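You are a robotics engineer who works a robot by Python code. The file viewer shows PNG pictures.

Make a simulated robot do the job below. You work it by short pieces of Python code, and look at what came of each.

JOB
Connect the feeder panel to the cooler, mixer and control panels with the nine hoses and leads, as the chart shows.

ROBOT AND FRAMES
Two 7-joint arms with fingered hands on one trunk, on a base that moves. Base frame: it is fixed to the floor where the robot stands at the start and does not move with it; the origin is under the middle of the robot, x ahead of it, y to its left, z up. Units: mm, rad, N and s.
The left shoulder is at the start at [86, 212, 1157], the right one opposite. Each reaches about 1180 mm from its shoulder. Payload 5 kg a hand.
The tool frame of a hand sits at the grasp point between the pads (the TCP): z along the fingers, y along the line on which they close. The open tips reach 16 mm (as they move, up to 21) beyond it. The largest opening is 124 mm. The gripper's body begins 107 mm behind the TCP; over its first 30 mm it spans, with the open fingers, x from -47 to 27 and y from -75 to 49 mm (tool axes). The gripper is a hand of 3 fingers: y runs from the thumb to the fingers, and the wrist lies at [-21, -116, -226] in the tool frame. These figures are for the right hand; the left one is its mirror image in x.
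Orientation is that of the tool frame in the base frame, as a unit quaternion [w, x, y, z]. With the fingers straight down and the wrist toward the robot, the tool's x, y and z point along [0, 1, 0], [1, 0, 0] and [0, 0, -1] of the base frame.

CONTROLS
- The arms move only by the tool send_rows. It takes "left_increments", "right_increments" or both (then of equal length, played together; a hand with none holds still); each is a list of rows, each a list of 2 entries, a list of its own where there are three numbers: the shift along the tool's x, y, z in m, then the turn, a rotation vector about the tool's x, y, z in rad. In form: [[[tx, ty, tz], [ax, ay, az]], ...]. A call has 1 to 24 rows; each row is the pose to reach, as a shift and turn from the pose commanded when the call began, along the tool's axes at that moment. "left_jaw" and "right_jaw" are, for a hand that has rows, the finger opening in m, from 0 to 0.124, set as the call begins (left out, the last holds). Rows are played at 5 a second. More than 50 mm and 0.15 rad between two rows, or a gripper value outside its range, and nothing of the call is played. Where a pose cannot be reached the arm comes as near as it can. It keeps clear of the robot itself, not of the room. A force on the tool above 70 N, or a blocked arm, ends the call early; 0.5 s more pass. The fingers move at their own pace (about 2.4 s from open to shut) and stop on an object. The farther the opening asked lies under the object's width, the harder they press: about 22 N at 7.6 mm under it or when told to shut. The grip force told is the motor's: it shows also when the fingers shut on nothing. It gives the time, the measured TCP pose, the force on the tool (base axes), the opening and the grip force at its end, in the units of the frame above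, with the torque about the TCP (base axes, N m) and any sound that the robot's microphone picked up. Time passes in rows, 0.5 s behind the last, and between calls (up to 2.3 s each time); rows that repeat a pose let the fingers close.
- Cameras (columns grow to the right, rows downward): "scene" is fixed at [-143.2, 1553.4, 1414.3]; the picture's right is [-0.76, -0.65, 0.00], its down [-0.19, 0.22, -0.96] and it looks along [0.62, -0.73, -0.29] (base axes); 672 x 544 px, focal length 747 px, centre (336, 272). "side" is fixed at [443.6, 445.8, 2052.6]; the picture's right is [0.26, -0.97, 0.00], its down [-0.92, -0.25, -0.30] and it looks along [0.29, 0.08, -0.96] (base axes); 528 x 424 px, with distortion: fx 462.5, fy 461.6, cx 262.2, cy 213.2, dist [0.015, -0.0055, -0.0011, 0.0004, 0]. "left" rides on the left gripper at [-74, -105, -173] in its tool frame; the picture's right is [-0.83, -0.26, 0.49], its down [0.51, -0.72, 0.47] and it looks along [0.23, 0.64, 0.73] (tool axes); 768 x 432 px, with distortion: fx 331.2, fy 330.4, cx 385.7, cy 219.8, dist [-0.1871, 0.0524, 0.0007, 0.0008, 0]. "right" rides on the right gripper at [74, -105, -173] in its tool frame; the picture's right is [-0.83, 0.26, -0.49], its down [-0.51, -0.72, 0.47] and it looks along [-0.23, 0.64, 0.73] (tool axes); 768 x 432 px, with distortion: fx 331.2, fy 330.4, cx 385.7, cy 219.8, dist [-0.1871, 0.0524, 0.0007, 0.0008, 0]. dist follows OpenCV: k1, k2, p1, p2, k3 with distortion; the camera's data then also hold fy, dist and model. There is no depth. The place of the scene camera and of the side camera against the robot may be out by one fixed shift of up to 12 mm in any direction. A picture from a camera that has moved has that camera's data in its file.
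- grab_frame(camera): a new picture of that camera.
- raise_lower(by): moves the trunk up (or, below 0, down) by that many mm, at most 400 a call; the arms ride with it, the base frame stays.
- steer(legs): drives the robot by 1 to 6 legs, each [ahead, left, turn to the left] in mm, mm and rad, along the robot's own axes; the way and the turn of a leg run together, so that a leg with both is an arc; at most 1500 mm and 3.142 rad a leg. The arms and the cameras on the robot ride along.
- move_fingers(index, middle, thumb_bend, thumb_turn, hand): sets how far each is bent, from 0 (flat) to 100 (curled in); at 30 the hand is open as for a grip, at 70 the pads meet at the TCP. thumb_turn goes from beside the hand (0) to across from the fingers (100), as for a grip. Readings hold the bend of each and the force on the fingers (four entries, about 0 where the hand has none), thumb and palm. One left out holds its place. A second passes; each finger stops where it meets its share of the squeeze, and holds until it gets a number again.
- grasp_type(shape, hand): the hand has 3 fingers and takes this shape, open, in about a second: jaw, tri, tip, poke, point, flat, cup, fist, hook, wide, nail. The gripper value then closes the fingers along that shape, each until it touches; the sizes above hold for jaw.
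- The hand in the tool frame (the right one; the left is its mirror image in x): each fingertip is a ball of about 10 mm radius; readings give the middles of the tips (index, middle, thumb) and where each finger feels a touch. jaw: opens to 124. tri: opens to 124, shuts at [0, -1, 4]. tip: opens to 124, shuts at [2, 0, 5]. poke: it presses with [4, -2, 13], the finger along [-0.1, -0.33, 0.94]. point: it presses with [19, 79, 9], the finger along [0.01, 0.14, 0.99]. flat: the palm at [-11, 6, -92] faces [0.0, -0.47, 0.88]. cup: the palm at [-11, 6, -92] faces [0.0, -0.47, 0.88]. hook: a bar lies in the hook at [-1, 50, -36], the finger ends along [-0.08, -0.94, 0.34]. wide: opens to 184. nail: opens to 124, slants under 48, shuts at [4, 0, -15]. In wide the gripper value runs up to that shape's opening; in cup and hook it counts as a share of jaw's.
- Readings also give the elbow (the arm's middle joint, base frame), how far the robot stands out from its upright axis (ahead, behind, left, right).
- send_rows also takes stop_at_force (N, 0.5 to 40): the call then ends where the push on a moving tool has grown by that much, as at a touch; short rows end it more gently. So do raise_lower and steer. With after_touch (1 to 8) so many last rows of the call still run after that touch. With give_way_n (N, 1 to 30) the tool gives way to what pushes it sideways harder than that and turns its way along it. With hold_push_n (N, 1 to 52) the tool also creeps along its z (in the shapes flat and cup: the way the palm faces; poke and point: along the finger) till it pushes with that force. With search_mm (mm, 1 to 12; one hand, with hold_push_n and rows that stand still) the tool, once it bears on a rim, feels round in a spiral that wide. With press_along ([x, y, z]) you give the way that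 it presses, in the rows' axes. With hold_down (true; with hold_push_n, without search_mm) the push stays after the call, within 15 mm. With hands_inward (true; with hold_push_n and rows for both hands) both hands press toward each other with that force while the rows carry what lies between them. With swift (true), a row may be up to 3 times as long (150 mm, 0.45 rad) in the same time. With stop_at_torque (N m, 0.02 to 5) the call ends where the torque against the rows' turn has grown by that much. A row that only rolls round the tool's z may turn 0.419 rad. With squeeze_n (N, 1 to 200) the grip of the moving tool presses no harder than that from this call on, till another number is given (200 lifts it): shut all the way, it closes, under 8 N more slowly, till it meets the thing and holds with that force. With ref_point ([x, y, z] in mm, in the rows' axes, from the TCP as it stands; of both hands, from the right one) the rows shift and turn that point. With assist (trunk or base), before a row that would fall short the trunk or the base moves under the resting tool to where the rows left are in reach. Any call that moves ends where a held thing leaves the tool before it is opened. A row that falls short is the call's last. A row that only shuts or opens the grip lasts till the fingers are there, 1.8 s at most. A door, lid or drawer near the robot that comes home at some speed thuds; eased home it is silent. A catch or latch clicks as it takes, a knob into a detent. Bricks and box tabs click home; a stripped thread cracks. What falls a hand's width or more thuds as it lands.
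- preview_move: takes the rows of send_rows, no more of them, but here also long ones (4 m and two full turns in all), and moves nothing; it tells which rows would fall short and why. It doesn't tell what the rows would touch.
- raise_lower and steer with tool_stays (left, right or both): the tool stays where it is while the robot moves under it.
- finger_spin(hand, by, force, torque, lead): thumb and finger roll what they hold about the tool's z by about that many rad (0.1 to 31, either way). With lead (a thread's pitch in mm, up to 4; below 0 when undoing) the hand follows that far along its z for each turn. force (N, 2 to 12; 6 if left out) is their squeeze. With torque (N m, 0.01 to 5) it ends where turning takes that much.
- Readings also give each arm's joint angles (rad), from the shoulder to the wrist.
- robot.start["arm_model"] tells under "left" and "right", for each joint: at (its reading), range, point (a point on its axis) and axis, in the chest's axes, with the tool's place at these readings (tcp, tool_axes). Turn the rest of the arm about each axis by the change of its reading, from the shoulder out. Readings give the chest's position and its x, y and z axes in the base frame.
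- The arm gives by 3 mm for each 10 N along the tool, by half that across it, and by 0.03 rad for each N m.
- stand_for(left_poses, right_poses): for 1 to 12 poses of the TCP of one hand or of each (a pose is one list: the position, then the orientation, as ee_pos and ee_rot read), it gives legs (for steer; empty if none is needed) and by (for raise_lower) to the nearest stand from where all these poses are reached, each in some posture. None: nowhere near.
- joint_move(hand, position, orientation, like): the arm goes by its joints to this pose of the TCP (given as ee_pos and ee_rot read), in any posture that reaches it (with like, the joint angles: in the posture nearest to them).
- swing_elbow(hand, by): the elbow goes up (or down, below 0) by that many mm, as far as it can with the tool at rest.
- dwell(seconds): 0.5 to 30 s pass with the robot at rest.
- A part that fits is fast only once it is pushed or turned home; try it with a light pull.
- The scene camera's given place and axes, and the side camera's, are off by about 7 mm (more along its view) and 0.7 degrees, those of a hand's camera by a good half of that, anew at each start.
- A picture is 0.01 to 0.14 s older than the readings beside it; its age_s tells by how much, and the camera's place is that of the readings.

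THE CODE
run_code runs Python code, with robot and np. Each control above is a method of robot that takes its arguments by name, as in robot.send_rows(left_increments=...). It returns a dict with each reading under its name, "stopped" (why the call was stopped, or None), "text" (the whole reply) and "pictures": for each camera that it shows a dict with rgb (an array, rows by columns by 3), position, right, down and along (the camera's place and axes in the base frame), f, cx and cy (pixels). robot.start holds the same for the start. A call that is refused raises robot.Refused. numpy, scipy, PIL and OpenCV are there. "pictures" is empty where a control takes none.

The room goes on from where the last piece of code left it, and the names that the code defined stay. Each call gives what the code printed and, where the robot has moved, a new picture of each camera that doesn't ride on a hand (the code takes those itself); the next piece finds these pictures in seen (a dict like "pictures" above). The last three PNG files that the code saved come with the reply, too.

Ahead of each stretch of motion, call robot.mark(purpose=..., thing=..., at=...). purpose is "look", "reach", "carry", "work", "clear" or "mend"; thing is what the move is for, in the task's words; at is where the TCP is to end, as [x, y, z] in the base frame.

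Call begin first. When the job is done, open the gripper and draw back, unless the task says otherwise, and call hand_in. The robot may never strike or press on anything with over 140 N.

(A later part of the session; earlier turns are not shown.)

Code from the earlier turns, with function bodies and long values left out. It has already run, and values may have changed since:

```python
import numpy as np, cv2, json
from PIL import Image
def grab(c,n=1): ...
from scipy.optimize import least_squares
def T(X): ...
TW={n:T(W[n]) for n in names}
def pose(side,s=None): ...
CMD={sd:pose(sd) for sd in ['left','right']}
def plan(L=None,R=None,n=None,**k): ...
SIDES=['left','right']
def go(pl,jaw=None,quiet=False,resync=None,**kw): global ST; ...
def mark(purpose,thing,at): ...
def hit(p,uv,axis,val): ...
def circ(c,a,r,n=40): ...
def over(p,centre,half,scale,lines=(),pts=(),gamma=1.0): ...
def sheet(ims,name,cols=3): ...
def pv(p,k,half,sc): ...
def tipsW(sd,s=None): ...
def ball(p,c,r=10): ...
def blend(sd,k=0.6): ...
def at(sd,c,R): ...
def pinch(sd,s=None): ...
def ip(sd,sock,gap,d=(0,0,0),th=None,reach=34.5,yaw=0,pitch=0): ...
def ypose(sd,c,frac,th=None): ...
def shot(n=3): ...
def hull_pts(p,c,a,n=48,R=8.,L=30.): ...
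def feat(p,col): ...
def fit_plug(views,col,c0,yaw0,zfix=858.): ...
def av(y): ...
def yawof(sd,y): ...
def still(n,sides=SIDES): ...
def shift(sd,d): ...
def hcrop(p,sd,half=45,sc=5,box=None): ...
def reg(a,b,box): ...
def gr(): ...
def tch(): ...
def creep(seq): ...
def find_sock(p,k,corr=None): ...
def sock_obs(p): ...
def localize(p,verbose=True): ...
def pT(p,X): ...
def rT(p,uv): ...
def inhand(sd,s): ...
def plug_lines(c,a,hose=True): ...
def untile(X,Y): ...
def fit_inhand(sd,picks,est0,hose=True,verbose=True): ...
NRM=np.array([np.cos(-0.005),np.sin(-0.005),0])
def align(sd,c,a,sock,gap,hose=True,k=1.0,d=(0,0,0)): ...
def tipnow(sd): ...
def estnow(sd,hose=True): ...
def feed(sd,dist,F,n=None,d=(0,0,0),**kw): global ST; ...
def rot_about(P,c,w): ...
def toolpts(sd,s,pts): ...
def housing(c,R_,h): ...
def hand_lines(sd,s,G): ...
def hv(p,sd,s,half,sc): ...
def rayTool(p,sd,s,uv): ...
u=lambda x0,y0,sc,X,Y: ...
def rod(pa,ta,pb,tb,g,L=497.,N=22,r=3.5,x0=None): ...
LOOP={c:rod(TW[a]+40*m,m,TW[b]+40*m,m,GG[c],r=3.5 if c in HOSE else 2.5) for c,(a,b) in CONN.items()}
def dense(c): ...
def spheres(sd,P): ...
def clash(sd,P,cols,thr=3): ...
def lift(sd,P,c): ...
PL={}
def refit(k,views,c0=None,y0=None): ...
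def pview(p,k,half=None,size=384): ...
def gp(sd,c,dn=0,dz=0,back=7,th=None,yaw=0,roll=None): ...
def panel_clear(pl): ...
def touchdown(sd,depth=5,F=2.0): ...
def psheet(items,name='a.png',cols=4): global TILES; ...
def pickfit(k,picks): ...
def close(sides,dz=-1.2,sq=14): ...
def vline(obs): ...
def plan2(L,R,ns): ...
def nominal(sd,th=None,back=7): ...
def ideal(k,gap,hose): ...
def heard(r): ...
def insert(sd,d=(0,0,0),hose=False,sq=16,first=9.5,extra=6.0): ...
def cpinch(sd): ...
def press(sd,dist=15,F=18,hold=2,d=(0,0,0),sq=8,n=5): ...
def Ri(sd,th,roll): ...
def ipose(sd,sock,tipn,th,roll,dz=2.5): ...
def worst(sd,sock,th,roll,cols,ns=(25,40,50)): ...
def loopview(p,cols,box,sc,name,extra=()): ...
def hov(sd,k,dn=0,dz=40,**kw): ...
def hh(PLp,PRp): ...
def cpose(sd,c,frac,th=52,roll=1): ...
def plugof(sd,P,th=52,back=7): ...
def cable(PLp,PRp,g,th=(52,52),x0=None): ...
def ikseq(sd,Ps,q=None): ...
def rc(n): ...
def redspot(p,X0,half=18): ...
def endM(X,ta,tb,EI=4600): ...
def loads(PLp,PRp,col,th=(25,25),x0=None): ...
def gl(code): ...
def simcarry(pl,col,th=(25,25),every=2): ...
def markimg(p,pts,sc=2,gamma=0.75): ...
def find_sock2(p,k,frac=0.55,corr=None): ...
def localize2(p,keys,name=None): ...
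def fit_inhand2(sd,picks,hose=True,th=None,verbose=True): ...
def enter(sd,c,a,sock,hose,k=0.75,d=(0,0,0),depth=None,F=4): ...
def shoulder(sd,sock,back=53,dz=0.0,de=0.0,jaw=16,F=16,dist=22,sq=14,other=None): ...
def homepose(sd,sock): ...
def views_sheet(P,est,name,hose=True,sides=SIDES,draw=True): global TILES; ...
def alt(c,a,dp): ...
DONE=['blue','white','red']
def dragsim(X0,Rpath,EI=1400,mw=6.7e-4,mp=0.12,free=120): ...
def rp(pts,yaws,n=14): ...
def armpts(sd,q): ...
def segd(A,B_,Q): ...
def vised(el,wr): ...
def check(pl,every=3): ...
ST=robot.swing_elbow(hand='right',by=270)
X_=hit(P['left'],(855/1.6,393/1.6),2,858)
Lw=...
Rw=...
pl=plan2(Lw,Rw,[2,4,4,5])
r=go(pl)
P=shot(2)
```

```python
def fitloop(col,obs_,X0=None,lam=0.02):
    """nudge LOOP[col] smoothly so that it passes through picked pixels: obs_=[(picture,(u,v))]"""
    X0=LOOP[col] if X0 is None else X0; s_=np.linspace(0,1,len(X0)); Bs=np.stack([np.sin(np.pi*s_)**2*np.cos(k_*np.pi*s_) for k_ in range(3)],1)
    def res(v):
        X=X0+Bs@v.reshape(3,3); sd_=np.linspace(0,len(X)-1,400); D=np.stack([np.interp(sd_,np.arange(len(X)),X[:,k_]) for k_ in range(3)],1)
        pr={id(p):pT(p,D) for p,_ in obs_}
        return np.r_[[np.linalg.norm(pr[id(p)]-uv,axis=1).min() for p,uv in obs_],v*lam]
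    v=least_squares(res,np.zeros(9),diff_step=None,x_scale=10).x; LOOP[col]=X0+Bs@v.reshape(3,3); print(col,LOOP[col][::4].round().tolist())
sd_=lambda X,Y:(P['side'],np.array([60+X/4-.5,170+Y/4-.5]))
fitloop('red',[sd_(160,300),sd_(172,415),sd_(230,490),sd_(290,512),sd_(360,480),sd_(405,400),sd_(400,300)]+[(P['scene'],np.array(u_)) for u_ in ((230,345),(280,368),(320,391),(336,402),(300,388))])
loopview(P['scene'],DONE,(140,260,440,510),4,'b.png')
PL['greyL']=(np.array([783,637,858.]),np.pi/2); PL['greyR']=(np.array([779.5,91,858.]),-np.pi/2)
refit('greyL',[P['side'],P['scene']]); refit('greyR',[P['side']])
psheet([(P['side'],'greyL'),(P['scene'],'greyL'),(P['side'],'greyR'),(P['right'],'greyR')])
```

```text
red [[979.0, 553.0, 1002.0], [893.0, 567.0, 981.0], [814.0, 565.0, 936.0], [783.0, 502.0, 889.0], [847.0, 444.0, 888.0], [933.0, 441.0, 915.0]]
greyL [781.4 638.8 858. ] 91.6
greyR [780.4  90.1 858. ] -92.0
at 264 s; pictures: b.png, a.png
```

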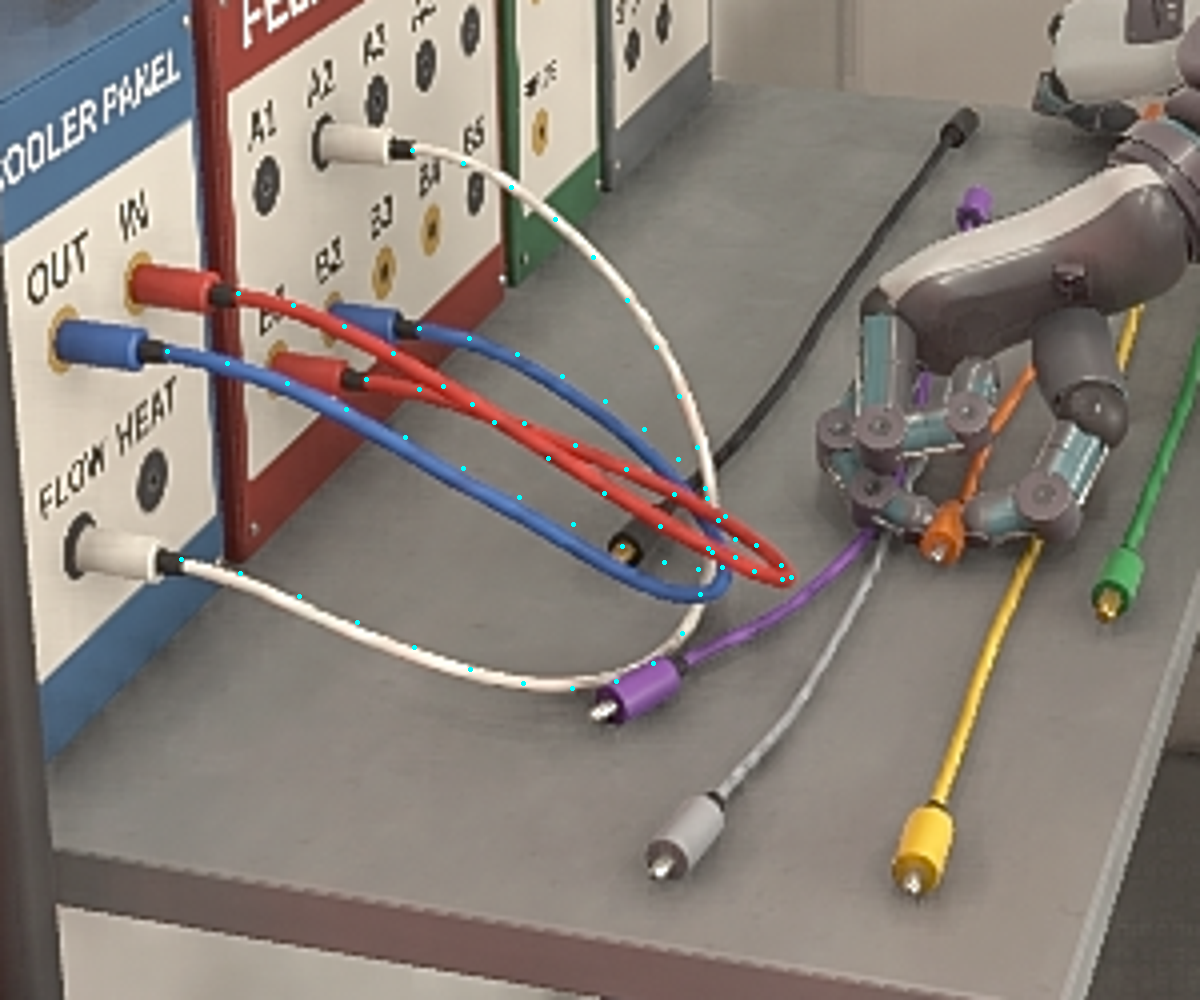

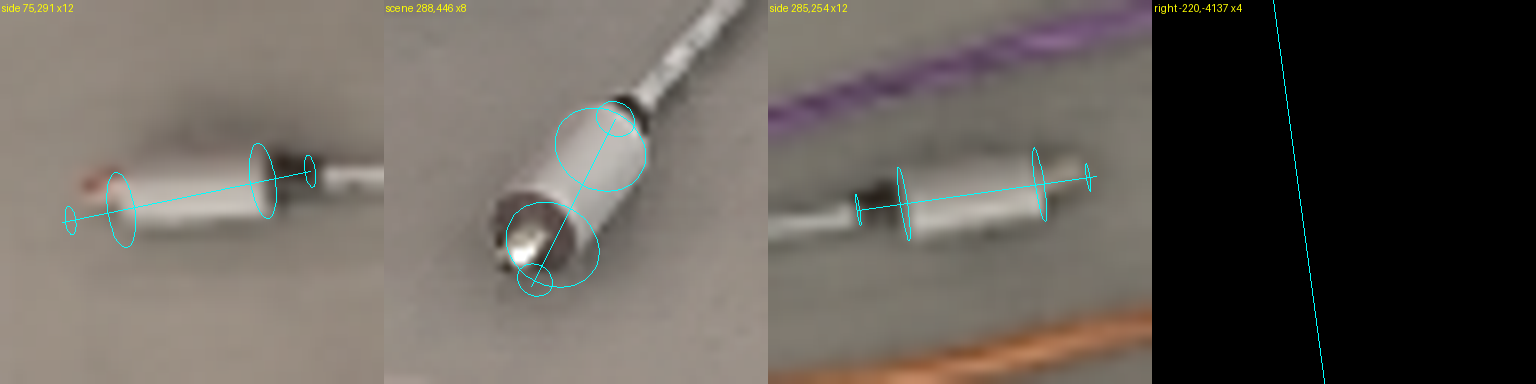

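```python
pickfit('greyL',[('tip',80,187),('front',130,186),('rear',272,180),('sr',323,177),('tip',516,256),('front',536,232),('sr',640,105)])
pickfit('greyR',[('tip',1096,172),('front',1040,182),('rear',903,201),('sr',855,208)])
for sd in SIDES: blend(sd,0.5)
Lw=[shift('left',[0,0,1]),shift('left',[-5,0,35]),cpose('left',[712,470,940],0.0,52,2),cpose('left',[715,600,925],0.04,52,2),hov('left','greyL',dn=-42,dz=28)]
Rw=[shift('right',[0,0,1]),shift('right',[0,0,35]),cpose('right',[755,-70,925],0,52,2),cpose('right',[772,60,915],0,52,2),hov('right','greyR',dz=35)]
pl=plan2(Lw,Rw,[2,2,3,4,3]); ok=check(pl); panel_clear(pl)
```

```text
greyL [782.8 635.1 858. ] 82.8 [-0.3  1.6  2.3  1.   2.4  0.6  1.3  0.7 -2.9  3.7  0.7 -0.9 -1.5  1.7 -1. ]
greyR [781.   90.2 858. ] -91.7 [-0.2  0.3 -0.4 -0.2 -0.1  0.   0.7 -0.1  0. ]
left max step 40.3 0.022
right max step 37.7 0.014
rows 14 hand-hand 108 vise 167 {'left': ('elbow lowest', [410.0, 619.0, 1036.0], [0.72, 0.91, -1.11, 1.89, -0.15, -1.48, 0.6]), 'right': ('elbow lowest', [541.0, -138.0, 1213.0], [1.33, 0.44, -1.83, 1.65, 0.32, -1.87, 1.1])} 
{'left': {'panel': 201.0, 'table': 3.4, 'post': 196}, 'right': {'panel': 166.1, 'table': 3.6, 'post': 509}}
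at 264 s; pictures: none, as the robot has not moved
```

```python
mark('reach','grey lead',Lw[-1][0])
r=go(pl,jaw=24); tch()
P=shot(3)
for c_ in P: localize(P[c_],False)
psheet([(P['left'],'greyL'),(P['right'],'greyR')])
sheet([Image.fromarray(P['left']['rgb']),Image.fromarray(P['right']['rgb'])],'b.png',2)
```

```text
t 268.7 stopped: None
  > left joints allow a turn about the tool's z of: [4.189, -3.316]
  > right joints allow a turn about the tool's z of: [1.047, -3.316]
  > stops so far: 2
left p [741.8 646.2 883.1] err [-1.9 -1.3  0.3] [0.003 0.001 0.002] F [ 1.1 -0.3 -0.3] M [ 0.01 -0.   -0.01] gap 24.5 grip 0.0
    tips [[-5.7, 21.7, -14.0], [13.5, -4.3, -57.0], [-2.6, -23.0, -16.7]] ff [0.0, 0.0, 0.0, 0.1, 0.0, 0.0] elbow [ 309.  814. 1128.] q [ 0.72  0.92 -1.13  1.9  -0.15 -1.49  0.61]
right p [781.5  83.3 889.7] err [-1.   0.5 -0.1] [-0.001  0.001  0.   ] F [-0.2 -0.  -0.1] M [-0.   -0.05  0.02] gap 24.2 grip 0.0
    tips [[5.1, 21.9, -13.4], [-12.7, -5.0, -57.3], [2.5, -22.8, -16.0]] ff [0.0, 0.1, 0.0, 0.0, 0.1, 0.0] elbow [ 543. -135. 1213.] q [ 1.33  0.44 -1.83  1.66  0.32 -1.87  1.1 ]
touch None None
at 269 s; pictures: scene, side, a.png, b.png
```

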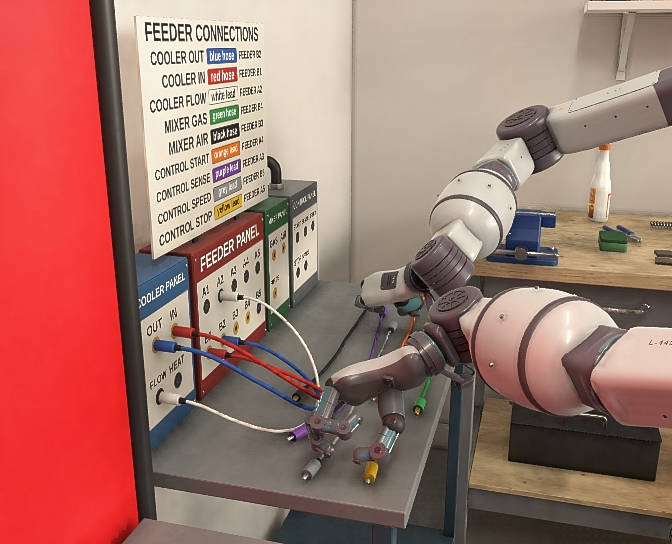

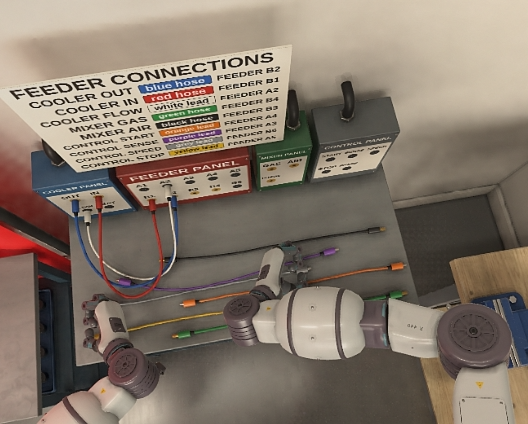

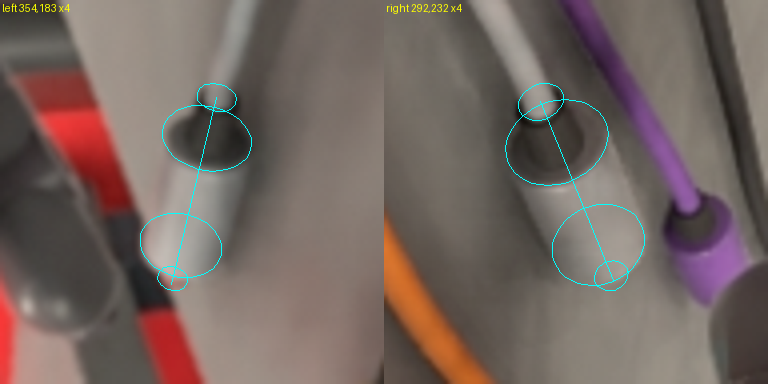

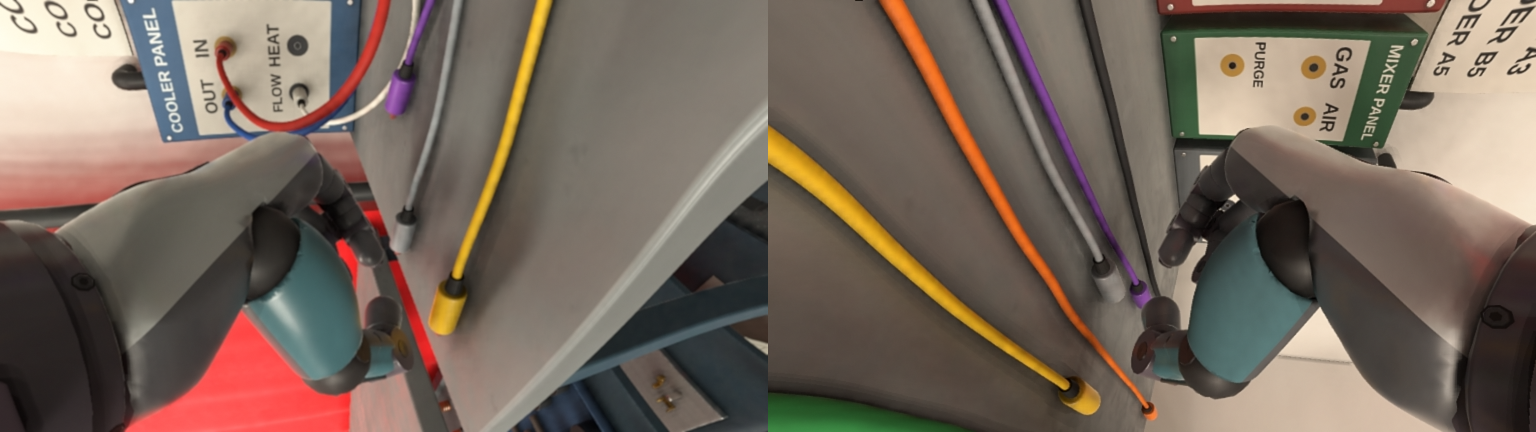

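```python
pickfit('greyL',[('rear',210,141),('sr',216,100),('front',196,247)]); pickfit('greyR',[('rear',552,145),('sr',538,107),('front',592,240)])
PL['greyL']=((PL['greyL'][0]+[782.8,636,858])/2,(PL['greyL'][1]+np.radians(84))/2); PL['greyR']=((PL['greyR'][0]+[781,90.2,858])/2,(PL['greyR'][1]+np.radians(-91.7))/2); print(PL['greyL'],PL['greyR'])
for sd in SIDES: blend(sd,0.6)
Lw=[hov('left','greyL',dn=-20,dz=21),hov('left','greyL',dn=-2,dz=16),hov('left','greyL',dz=1)]
Rw=[hov('right','greyR',dn=-1,dz=24),hov('right','greyR',dn=-2,dz=14),hov('right','greyR',dn=-2,dz=2)]
pl=plan2(Lw,Rw,[2,2,3]); assert check(pl)
mark('reach','grey lead',Lw[-1][0])
r=go(pl,jaw={'left':24,'right':20}); tch(); print([pinch(sd).round(1) for sd in SIDES])
P=shot(2)
sheet([hcrop(P[sd],sd,70,5) for sd in SIDES],'b.png',2)
```

```text
greyL [780.2 633.7 858. ] 84.2 [ 0.5 -0.3  1.4 -0.4 -2.5  0.9  0.2]
greyR [780.2  91.5 858. ] -89.6 [ 0.  -0.2 -0.7 -0.2  1.1  0.4  0.2]
(array([781.492, 634.865, 858.   ]), np.float64(1.4675369445044661)) (array([780.621,  90.831, 858.   ]), np.float64(-1.5825211870273859))
left max step 11.9 0.014
right max step 5.6 0.013
rows 7 hand-hand 117 vise 235 {'left': ('elbow lowest', [333.0, 787.0, 1110.0], [0.76, 0.83, -1.13, 1.74, -0.16, -1.44, 0.61]), 'right': ('elbow lowest', [537.0, -132.0, 1197.0], [1.3, 0.43, -1.86, 1.61, 0.29, -1.82, 1.12])} 
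t 270.5 stopped: None
  > left joints allow a turn about the tool's z of: [4.014, -3.142]
  > right joints allow a turn about the tool's z of: [0.349, -3.316]
  > stops so far: 2
left p [783.3 642.6 856.3] err [-0.7  0.5  0.5] [0.002 0.001 0.001] F [ 0.3  0.4 -0.8] M [ 0.02  0.02 -0.02] gap 24.5 grip 0.0
    tips [[-5.7, 21.7, -14.0], [13.5, -4.3, -57.0], [-2.6, -23.0, -16.7]] ff [0.0, 0.0, 0.0, 0.1, 0.0, 0.0] elbow [ 332.  787. 1107.] q [ 0.75  0.83 -1.12  1.75 -0.16 -1.44  0.6 ]
right p [781.4  83.5 856. ] err [ 1.2  0.  -0.8] [-0.002  0.001 -0.003] F [-0.2  0.6  0.2] M [ 0.01 -0.04 -0.04] gap 18.9 grip 0.0
    tips [[5.6, 20.5, -14.0], [-12.7, -3.8, -56.9], [3.0, -21.3, -15.2]] ff [0.1, 0.1, 0.0, 0.0, 0.0, 0.0] elbow [ 538. -133. 1199.] q [ 1.3   0.42 -1.86  1.61  0.29 -1.83  1.12]
touch None None
[array([780.1, 628.4, 862.1]), array([779.9,  97.9, 861.8])]
at 271 s; pictures: scene, side, b.png
```

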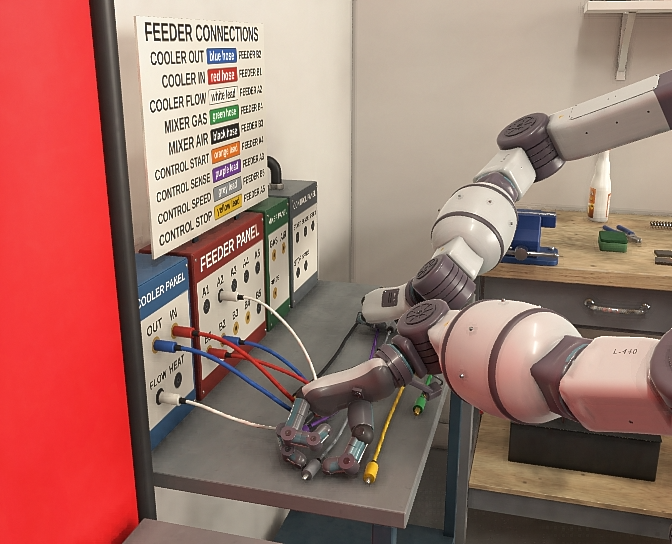

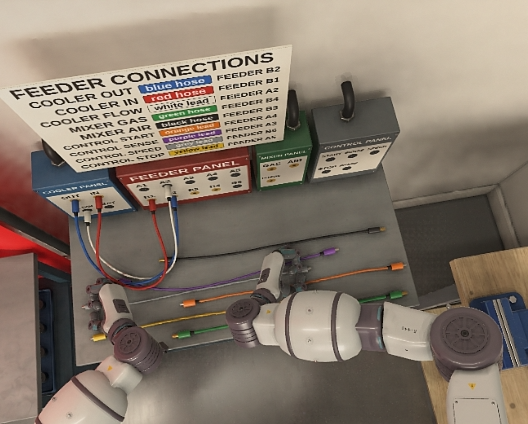

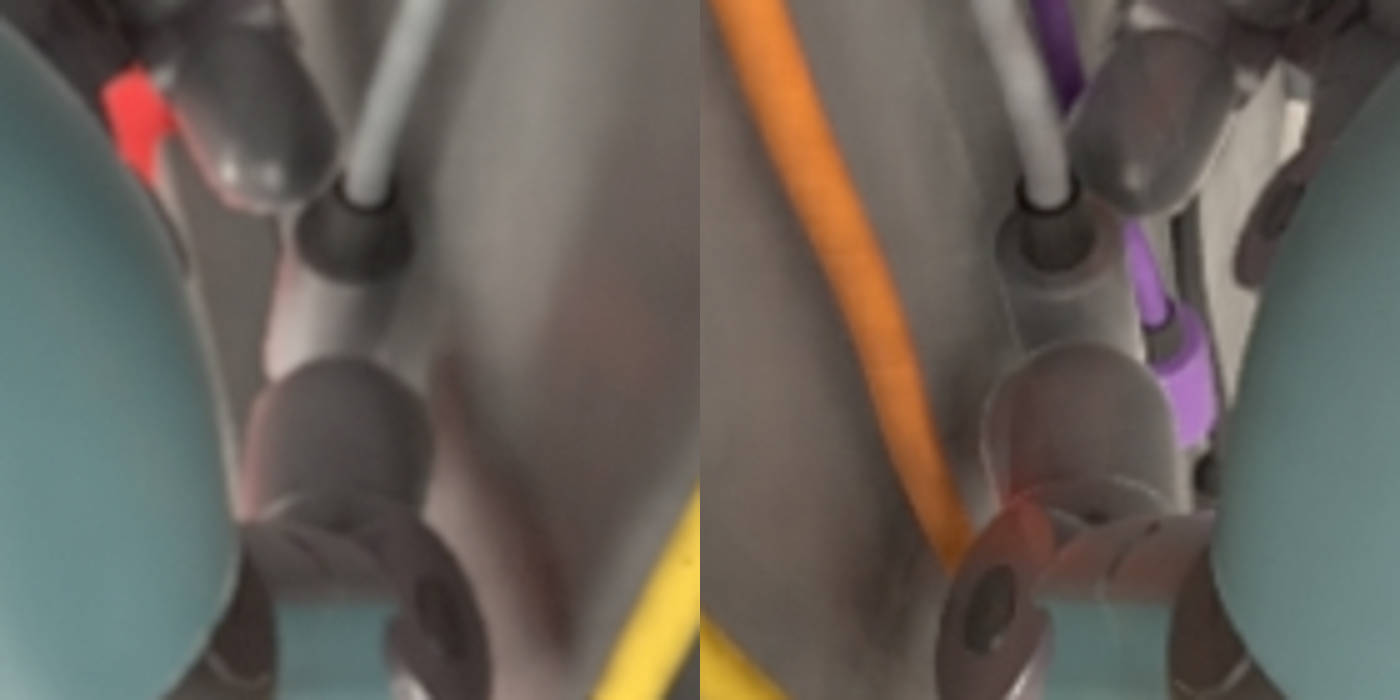

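```python
for sd in SIDES: blend(sd,0.4)
pl={'left':[hov('left','greyL',dz=-1.2)]*4,'right':[hov('right','greyR',dn=-1.5,dz=-1.2)]*4}
r=go(pl,jaw=0,squeeze_n=14); tch(); print([pinch(sd).round(1) for sd in SIDES])
P=shot(2)
sheet([hcrop(P[sd],sd,70,5) for sd in SIDES],'b.png',2)
Lw=[cpose('left',[772,627,880],0.05,52,2),cpose('left',[735,600,945],0.05,54,2),cpose('left',[745,440,1010],0.3,56,1),cpose('left',[840,270,1005],0.75,54,0),cpose('left',[925,224,950],0.98,52,0),ipose('left','B5',56,52,0)]
Rw=[cpose('right',[777,98,880],0,52,2),cpose('right',[760,74,945],0.05,54,2),cpose('right',[765,-55,1030],0.3,56,1),cpose('right',[850,-135,1060],0.75,54,0),cpose('right',[925,-132,1022],0.98,52,0),ipose('right','SPEED',56,52,0)]
pl=plan2(Lw,Rw,[2,3,5,6,4,3]); ok=check(pl); panel_clear(pl); simcarry(pl,'grey',(52,52))
```

```text
t 271.8 stopped: None
  > left joints allow a turn about the tool's z of: [4.014, -3.142]
  > right joints allow a turn about the tool's z of: [0.349, -3.316]
  > stops so far: 2
left p [784.1 642.  855.3] err [ 0.2 -0.1  1.7] [ 0.001 -0.001 -0.002] F [0.6 0.7 4.6] M [-0.07 -0.04  0.02] gap 10.0 grip 13.7
    tips [[-6.3, 12.5, -14.5], [12.8, -5.5, -59.8], [-3.6, -17.0, -16.9]] ff [13.5, 0.0, 0.0, 0.0, 9.1, 0.0] elbow [ 332.  783. 1108.] q [ 0.75  0.83 -1.12  1.74 -0.17 -1.43  0.6 ]
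right p [781.2  83.4 855.3] err [0.5 0.  1.7] [-0.    -0.007  0.002] F [ 2.7 -2.2  6.1] M [ 0.1  -0.14 -0.02] gap 10.5 grip 14.5
    tips [[4.8, 15.4, -15.5], [-13.4, -4.2, -62.7], [2.4, -14.5, -17.2]] ff [13.3, 0.0, 0.0, 0.0, 11.5, 0.0] elbow [ 540. -131. 1193.] q [ 1.3   0.42 -1.86  1.61  0.28 -1.82  1.12]
touch [[-6.0, 5.7, -8.6], None, [-2.9, -9.2, -13.5]] [[4.3, 8.1, -9.9], None, [1.7, -7.1, -13.6]]
[array([780.9, 627.8, 861.2]), array([779.6,  97.9, 861.2])]
left max step 40.5 0.128
right max step 36.2 0.128
rows 23 hand-hand 111 vise 227 {'left': ('elbow lowest', [332.0, 786.0, 1108.0], [1.33, 0.47, -1.67, 1.34, 0.72, -0.24, -0.48]), 'right': ('elbow lowest', [537.0, -133.0, 1200.0], [1.78, 0.92, -2.25, 1.32, 0.27, 0.38, 0.18])} 
{'left': {'panel': 45.1, 'table': 8.6, 'post': 171, 'blue': (8, 'iMCP', 204), 'red': (11, 'palm', 226)}, 'right': {'panel': 46.8, 'table': 8.6, 'post': 513}}
0 [(-5, -1), (-5, 1)] low [763. 430. 853.] nmin 763.0 len 496.0 {} 115
2 [(-9, 3), (-9, 1)] low [762. 359. 858.] nmin 756.0 len 500.0 {} 113
4 [(-9, 3), (-9, 0)] low [741. 337. 900.] nmin 732.0 len 500.0 {} 111
6 [(-10, 4), (-10, -2)] low [733. 287. 929.] nmin 727.0 len 499.0 {} 130
8 [(-11, 6), (-12, -4)] low [716. 241. 947.] nmin 714.0 len 498.0 {} 171
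10 [(-12, 7), (-14, -5)] low [700. 185. 944.] nmin 700.0 len 498.0 {} 215
12 [(-12, 8), (-16, -6)] low [702. 132. 946.] nmin 702.0 len 498.0 {} 273
14 [(-13, 11), (-17, -9)] low [721. 114. 949.] nmin 720.0 len 498.0 {} 262
16 [(-13, 14), (-18, -11)] low [746.  93. 943.] nmin 745.0 len 498.0 {} 249
18 [(-13, 17), (-19, -14)] low [781.  81. 917.] nmin 780.0 len 498.0 {} 231
20 [(-12, 18), (-19, -15)] low [811.  77. 896.] nmin 809.0 len 498.0 {} 226
22 [(-12, 18), (-20, -15)] low [831.  76. 882.] nmin 829.0 len 498.0 {} 225
at 272 s; pictures: scene, side, b.png
```

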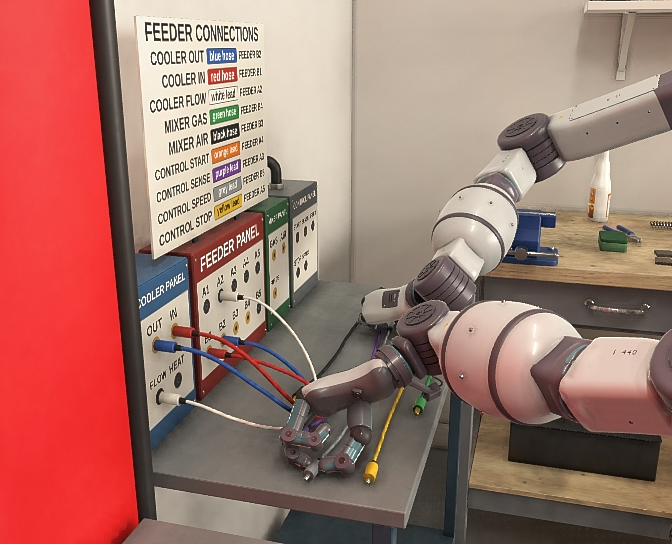

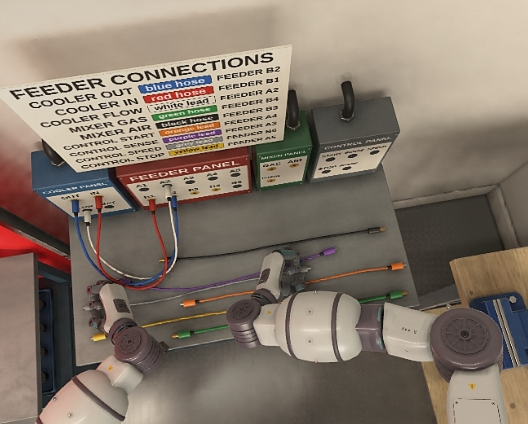

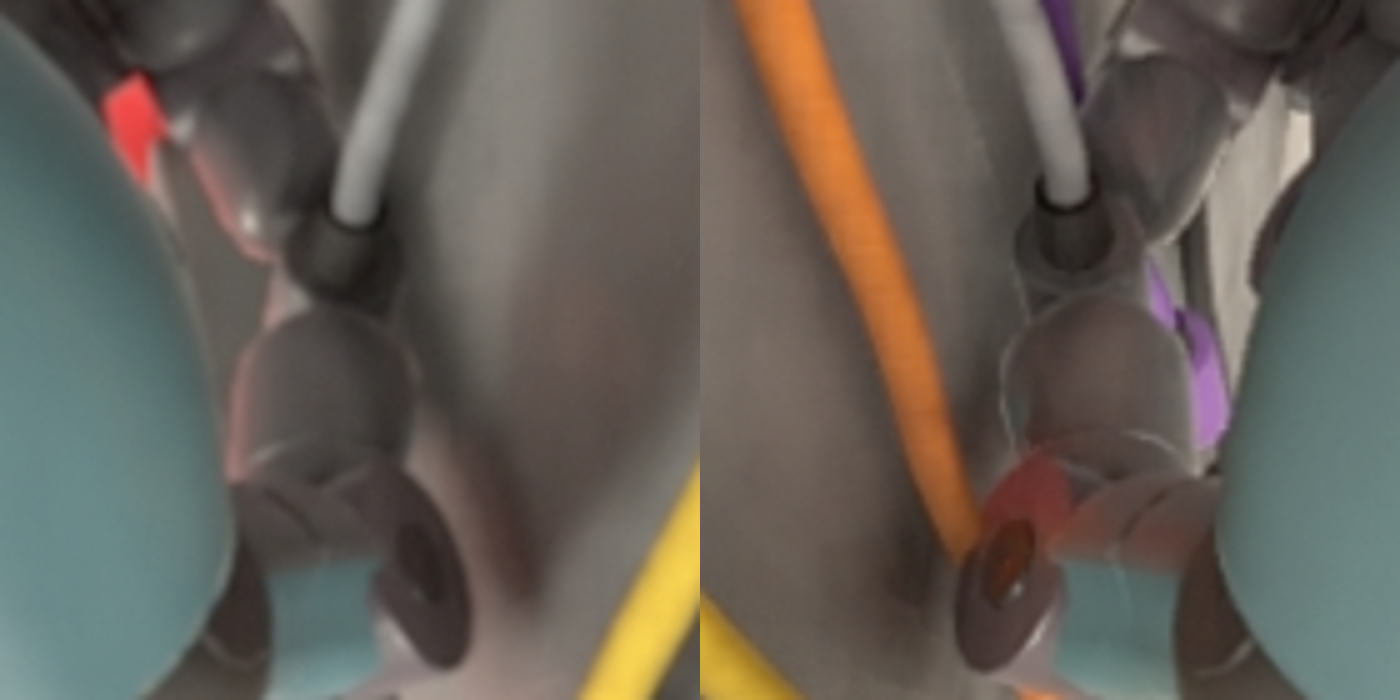

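```python
Lw[0]=cpose('left',[770,626,878],0.05,52,2); Lw[1]=cpose('left',[735,594,945],0.05,54,2); Lw[2]=cpose('left',[745,435,1010],0.3,56,1)
pl=plan2(Lw,Rw,[2,3,5,6,4,3]); assert check(pl)
mark('carry','grey lead to FEEDER B5 and CONTROL SPEED',Lw[-1][0])
r=go(pl); tch()
P=shot(3)
for c_ in P: localize(P[c_])
est={sd:nominal(sd) for sd in SIDES}; print(est)
views_sheet(P,est,'v.png',hose=False)
```

```text
left max step 39.9 0.128
right max step 36.2 0.128
rows 23 hand-hand 105 vise 227 {'left': ('elbow lowest', [331.0, 787.0, 1107.0], [1.33, 0.47, -1.67, 1.34, 0.72, -0.24, -0.48]), 'right': ('elbow lowest', [537.0, -133.0, 1200.0], [1.78, 0.92, -2.25, 1.32, 0.27, 0.38, 0.18])} 
t 277.6 stopped: None
  > left joints allow a turn about the tool's z of: [0.349, -1.571]
  > right joints allow a turn about the tool's z of: [0.873, -3.491]
  > stops so far: 2
left p [976.1 221.  920. ] err [0.8 2.9 1.6] [ 0.001 -0.004  0.004] F [ 0.6  0.9 -0.6] M [-0.02 -0.01  0.03] gap 7.4 grip 14.1
    tips [[-6.0, 12.8, -14.2], [13.6, -2.4, -71.0], [-3.6, -17.0, -16.9]] ff [12.0, 0.0, 0.0, 0.1, 11.6, 0.0] elbow [ 529.  644. 1223.] q [ 1.34  0.47 -1.67  1.35  0.69 -0.24 -0.44]
right p [ 975.1 -127.2  999.6] err [1.6 0.7 1.2] [ 0.003 -0.005  0.003] F [ 0.5 -0.3 -0.4] M [-0.01 -0.03 -0.01] gap 8.8 grip 14.7
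    tips [[6.0, 14.3, -13.1], [-13.4, -3.6, -71.1], [2.4, -14.5, -17.2]] ff [12.2, 0.1, 0.0, 0.0, 12.2, 0.0] elbow [ 441. -332. 1379.] q [ 1.77  0.92 -2.23  1.32  0.23  0.38  0.2 ]
touch [[-3.4, 5.5, -11.1], None, [-3.2, -8.9, -11.9]] [[3.9, 8.2, -11.1], None, [1.6, -6.9, -11.3]]
scene ['HEAT', 'A1', 'A3', 'A4', 'A5', 'B3', 'B4', 'B5', 'GAS', 'AIR', 'PURGE', 'START', 'SENSE', 'SPEED', 'STOP'] shift [ 0.   0.1 -0.1] [-0.  0.  0.] res 0.79
side ['HEAT', 'A1', 'A3', 'A4', 'A5', 'B3', 'B4', 'B5', 'GAS', 'AIR', 'PURGE', 'START', 'SENSE', 'SPEED', 'STOP', 'SPARE'] shift [-0.  -0.   0.1] [-0. -0.  0.] res 0.23
left ['B4', 'SENSE', 'SPEED', 'STOP', 'SPARE'] shift [-0.1  0.4 -0.8] [-0.001  0.001 -0.001] res 0.08
right ['A3', 'A4', 'A5', 'B5', 'GAS', 'PURGE', 'SPARE'] shift [-0.7 -1.8 -0.4] [0.    0.001 0.001] res 0.16
{'left': (array([968.704, 222.465, 923.394]), array([1.   , 0.004, 0.004])), 'right': (array([ 967.719, -128.71 , 1002.984]), array([1.   , 0.003, 0.005]))}
at 278 s; pictures: scene, side, v.png
```

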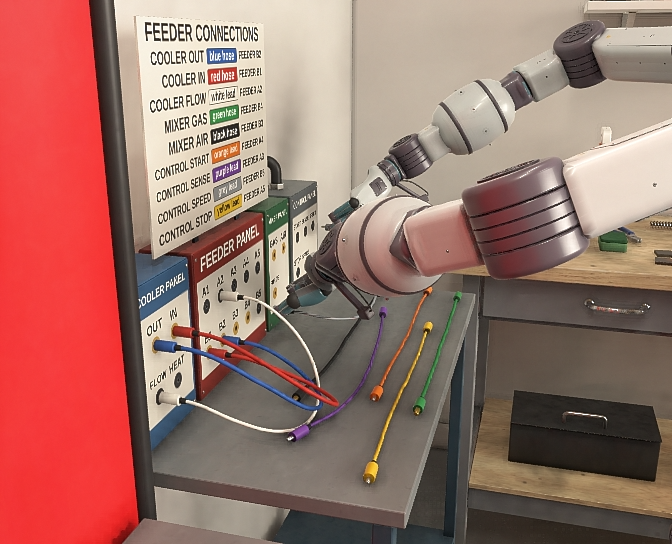

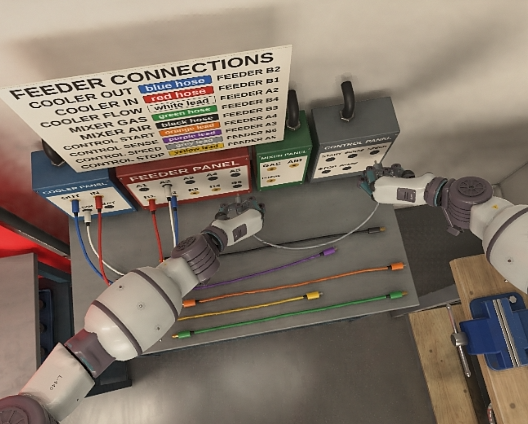

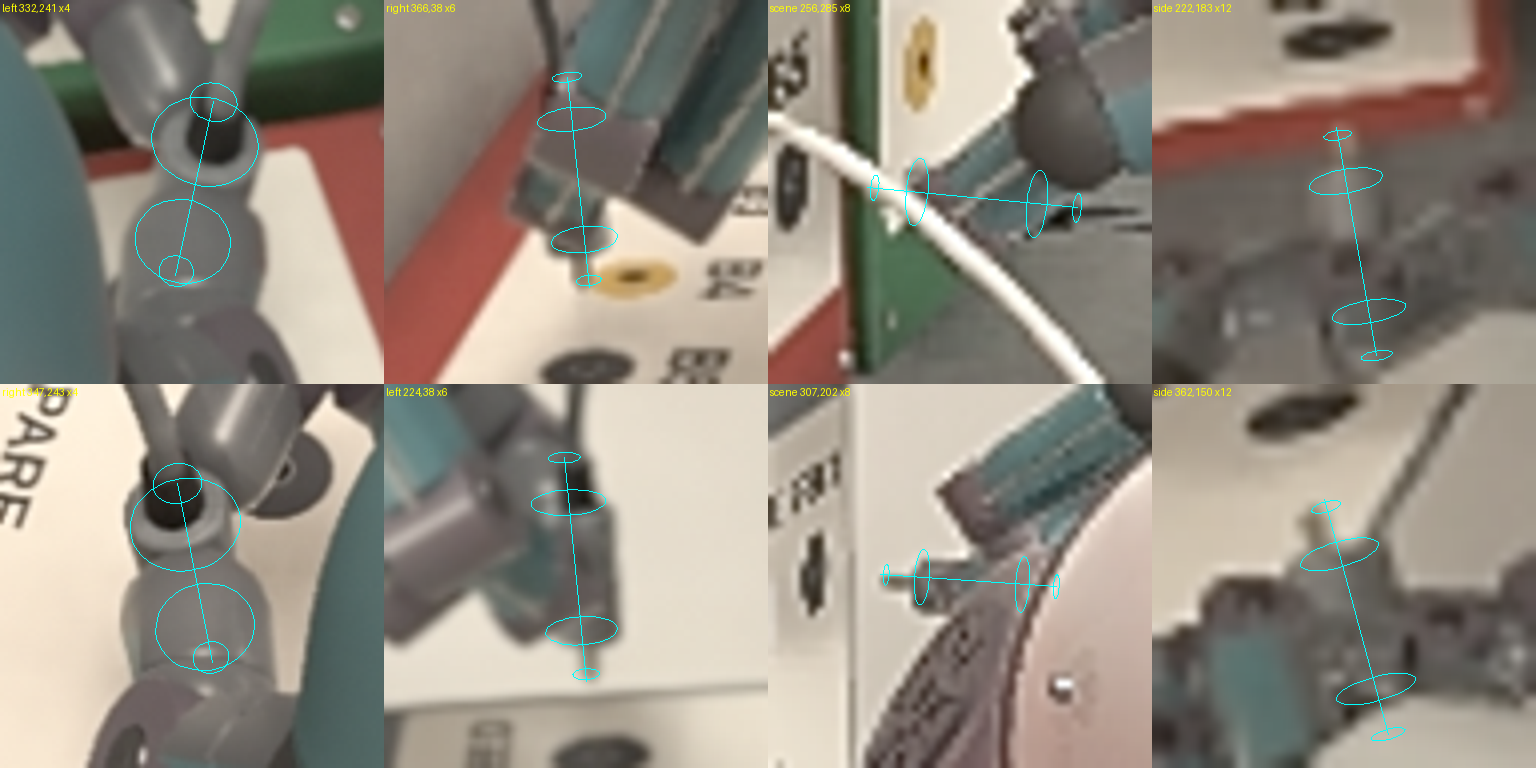

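```python
views_sheet(P,est,'v.png',hose=False,draw=False)
```

```text
at 278 s; pictures: v.png
```

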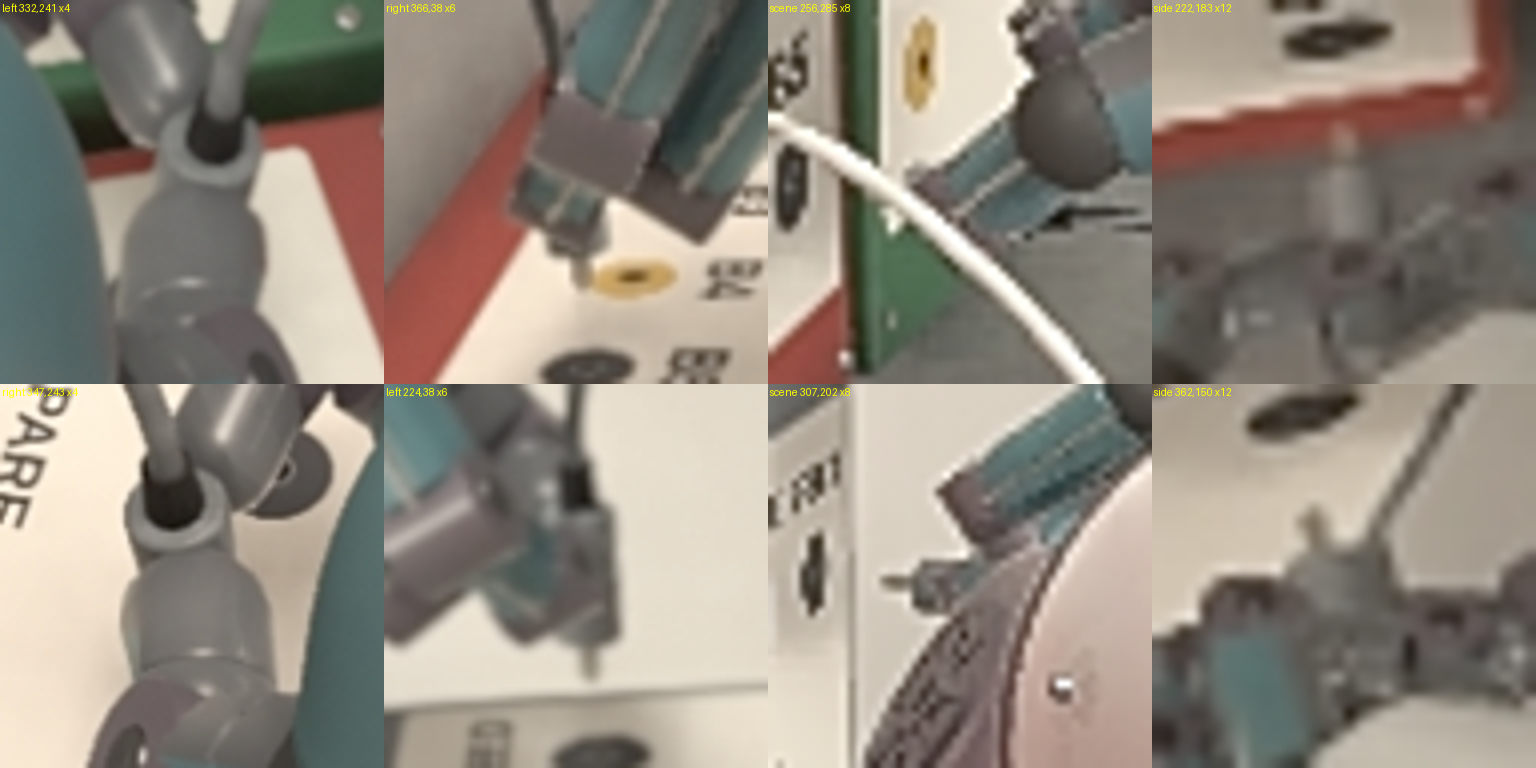

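```python
eL=fit_inhand2('left',[('rear',210,143),('sr',222,105),('tip',583,293),('front',579,250),('tip',1341,124),('front',1345,172),('sr',1095,214)],False)
eR=fit_inhand2('right',[('rear',175,512),('sr',165,470),('tip',592,682),('front',588,640),('rear',579,508),('sr',575,464),('tip',880,582),('tip',1306,507),('front',1324,552)],False)
print(TW['B5'],TW['SPEED'])
views_sheet(P,{'left':eL,'right':eR},'v.png',hose=False)
```

```text
left hand shift [-0.1  0.6 -1. ] c [969.3 221.9 922.3] yaw,pitch [-0.6  0.7] tip [996.8 221.6 922.6] res [ 0.4 -0.9 -0.2 -0.9  0.8 -0.6  0.4 -2.3 -0.1  0.5  1.4  2.5 -7.1 -0.6  0.2 -1.1 -0.1 -0.3  0.1]
right hand shift [-0.7 -1.7 -0.3] c [ 968.1 -126.5 1001.2] yaw,pitch [1.4 1.1] tip [ 995.5 -125.9 1001.7] res [-0.1  0.1  0.1  0.9  0.3  1.8  0.2 -1.3 -0.4 -0.5 -0.2 -0.9 -1.3 -0.3  1.1 -1.5  0.4  2.   0.3  3.7 -1.2  0.4  0.2]
[1016.875  219.346  921.801] [1015.153 -129.702 1001.822]
at 278 s; pictures: v.png
```

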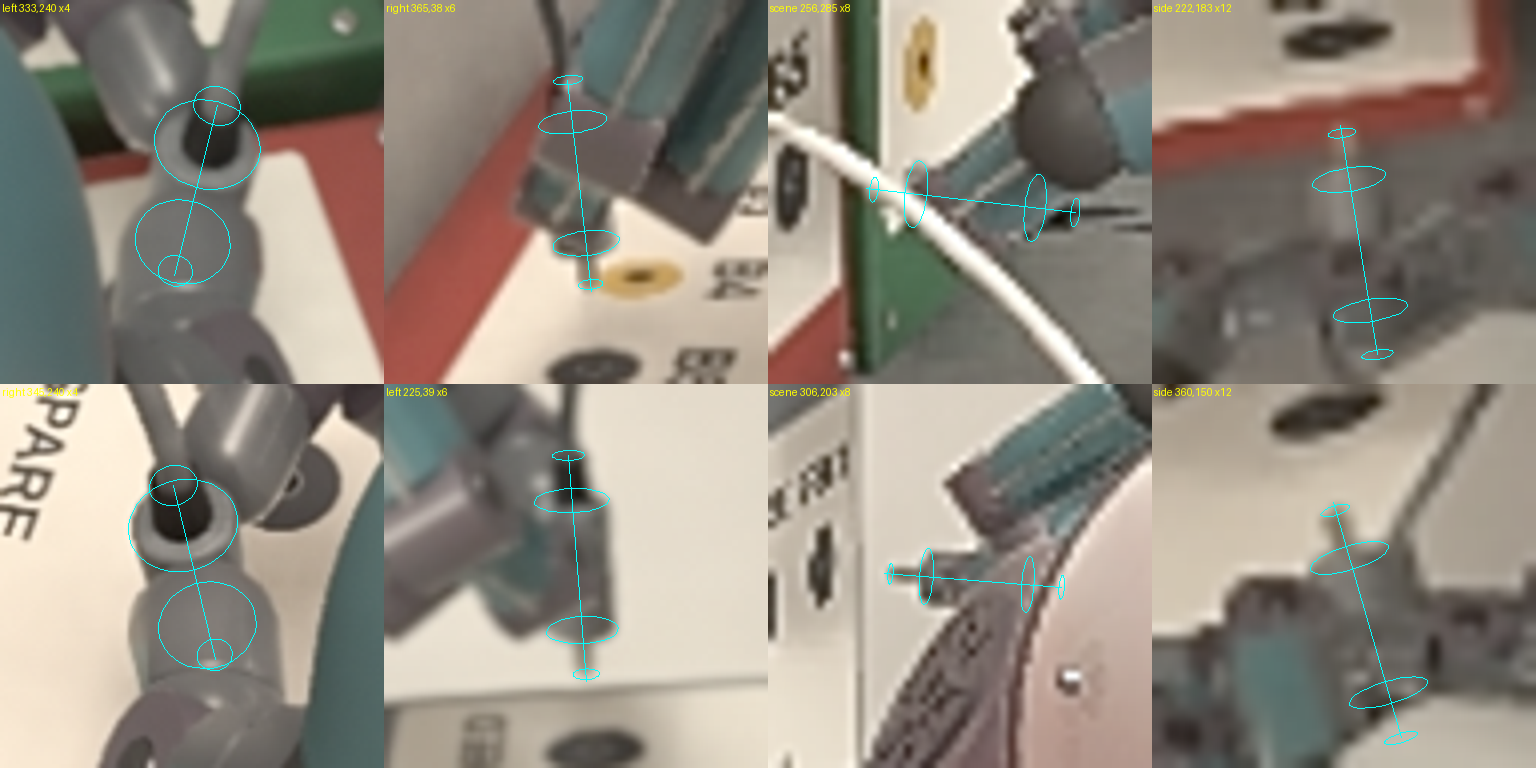

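```python
def enter2(E,socks,hose,k=0.75,d=None,depth=None,F=4):
    depth=depth or (7.0 if hose else 4.5); d=d or {}
    gaps=[9,4,1,-depth/2,-depth]
    pl={sd:[align(sd,E[sd][0],E[sd][1],socks[sd],g_,hose,k,d.get(sd,(0,0,0))) for g_ in gaps] for sd in E}
    p0={sd:pose(sd)[0] for sd in E}; c0={sd:CMD[sd][0] for sd in E}
    r=go(pl,stop_at_force=F,resync=False)
    for sd in E:
        s=(pose(sd)[0]-p0[sd])@NRM; pn=(pl[sd][-1][0]-c0[sd])@NRM
        if r['stopped']: CMD[sd]=(pl[sd][-1][0]+NRM*(s-pn),pl[sd][-1][1])
        print(sd,'planned',pn.round(1),'went',s.round(1),'touch',ST.get(sd+'_touch'))
    return (not r['stopped']) and all(T(ST[sd+'_wrist_force'])[0]>-2.8 for sd in E)
def feed2(sides,dist,F,n=3,d=(0,0,0)):
    c0={sd:CMD[sd] for sd in sides}; p0={sd:pose(sd)[0] for sd in sides}
    r=go({sd:[(c0[sd][0]+(NRM*dist+np.array(d,float))*(i+1)/n,c0[sd][1]) for i in range(n)] for sd in sides},stop_at_force=F,resync=False)
    for sd in sides:
        if r['stopped']: CMD[sd]=(c0[sd][0]+NRM*((pose(sd)[0]-p0[sd])@NRM)+np.array(d,float),c0[sd][1])
        print(sd,'moved',(pose(sd)[0]-p0[sd]).round(1),'touch',ST.get(sd+'_touch'))
    print(heard(r)); return r
def look(socks,gap,hose,name='v.png',draw=True):
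    global P
    P=shot(2)
    for c_ in P: localize(P[c_],False)
    views_sheet(P,{sd:ideal(k_,gap,hose) for sd,k_ in socks.items()},name,hose=hose,sides=list(socks),draw=draw)
socks={'left':'B5','right':'SPEED'}
mark('work','grey lead plugs into FEEDER B5 and CONTROL SPEED',CMD['left'][0]+NRM*30)
ok=enter2({'left':eL,'right':eR},socks,False,d={'right':(0,-0.2,0)})
if ok: feed2(SIDES,6,8,d=(0,0,0.7))
look(socks,-8.5 if ok else 0,False)
```

```text
t 279.4 stopped: None
  > left joints allow a turn about the tool's z of: [0.175, -1.396]
  > right joints allow a turn about the tool's z of: [0.873, -3.665]
  > stops so far: 2
left p [998.9 216.2 919.9] err [-1.   0.4  2.2] [-0.003 -0.006  0.002] F [-2.4  1.7  0.3] M [-0.03 -0.03  0.05] gap 7.6 grip 13.7
    tips [[-6.0, 12.8, -14.2], [13.6, -2.4, -71.0], [-3.2, -16.9, -16.2]] ff [12.2, 0.1, 0.0, 0.1, 13.3, 0.0] elbow [ 546.  621. 1245.] q [ 1.4   0.42 -1.76  1.25  0.78 -0.18 -0.46]
right p [ 997.1 -130.1  999.5] err [-0.5  1.4  0.7] [-0.002 -0.005  0.005] F [-0.4  1.  -0.8] M [ 0.03 -0.01  0.01] gap 8.8 grip 13.9
    tips [[5.8, 15.3, -13.6], [-13.4, -3.6, -71.1], [2.4, -14.5, -17.2]] ff [13.7, 0.1, 0.0, 0.0, 11.9, 0.0] elbow [ 456. -316. 1384.] q [ 1.77  0.87 -2.24  1.24  0.24  0.4   0.24]
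left planned 24.6 went 22.8 touch [[-3.2, 5.5, -12.1], None, [-1.8, -8.7, -9.9]]
right planned 24.1 went 22.0 touch [[3.3, 7.6, -9.7], None, [3.0, -6.4, -13.0]]
t 280.6 stopped: None
  > left joints allow a turn about the tool's z of: [0.349, -1.396]
  > right joints allow a turn about the tool's z of: [0.873, -3.665]
  > stops so far: 2
left p [1002.9  216.   920.7] err [-3.   0.3  2.3] [-0.004 -0.003  0.001] F [-6.9  1.6  0.1] M [0. 0. 0.] gap 8.0 grip 13.7
    tips [[-6.0, 12.8, -14.2], [13.6, -2.4, -71.0], [-3.2, -16.9, -16.2]] ff [13.9, 0.0, 0.1, 0.0, 14.8, 0.1] elbow [ 550.  618. 1248.] q [ 1.41  0.41 -1.79  1.24  0.81 -0.16 -0.46]
right p [1002.  -130.3 1002.4] err [-1.7  1.2  2.9] [-0.002 -0.003  0.007] F [-4.4  2.1 -0.3] M [ 0.   -0.02  0.03] gap 9.7 grip 13.9
    tips [[5.8, 15.3, -13.6], [-13.4, -3.6, -71.1], [3.8, -15.4, -16.9]] ff [13.7, 0.1, 0.0, 0.0, 11.8, 0.0] elbow [ 460. -314. 1382.] q [ 1.77  0.86 -2.24  1.22  0.24  0.41  0.25]
left moved [ 4.  -0.2  0.8] touch [[-4.4, 6.1, -11.5], None, [-1.6, -9.0, -8.3]]
right moved [ 4.8 -0.2  2.9] touch [[3.9, 8.1, -9.9], None, [4.6, -7.2, -12.5]]
[]
at 281 s; pictures: scene, side, v.png
```

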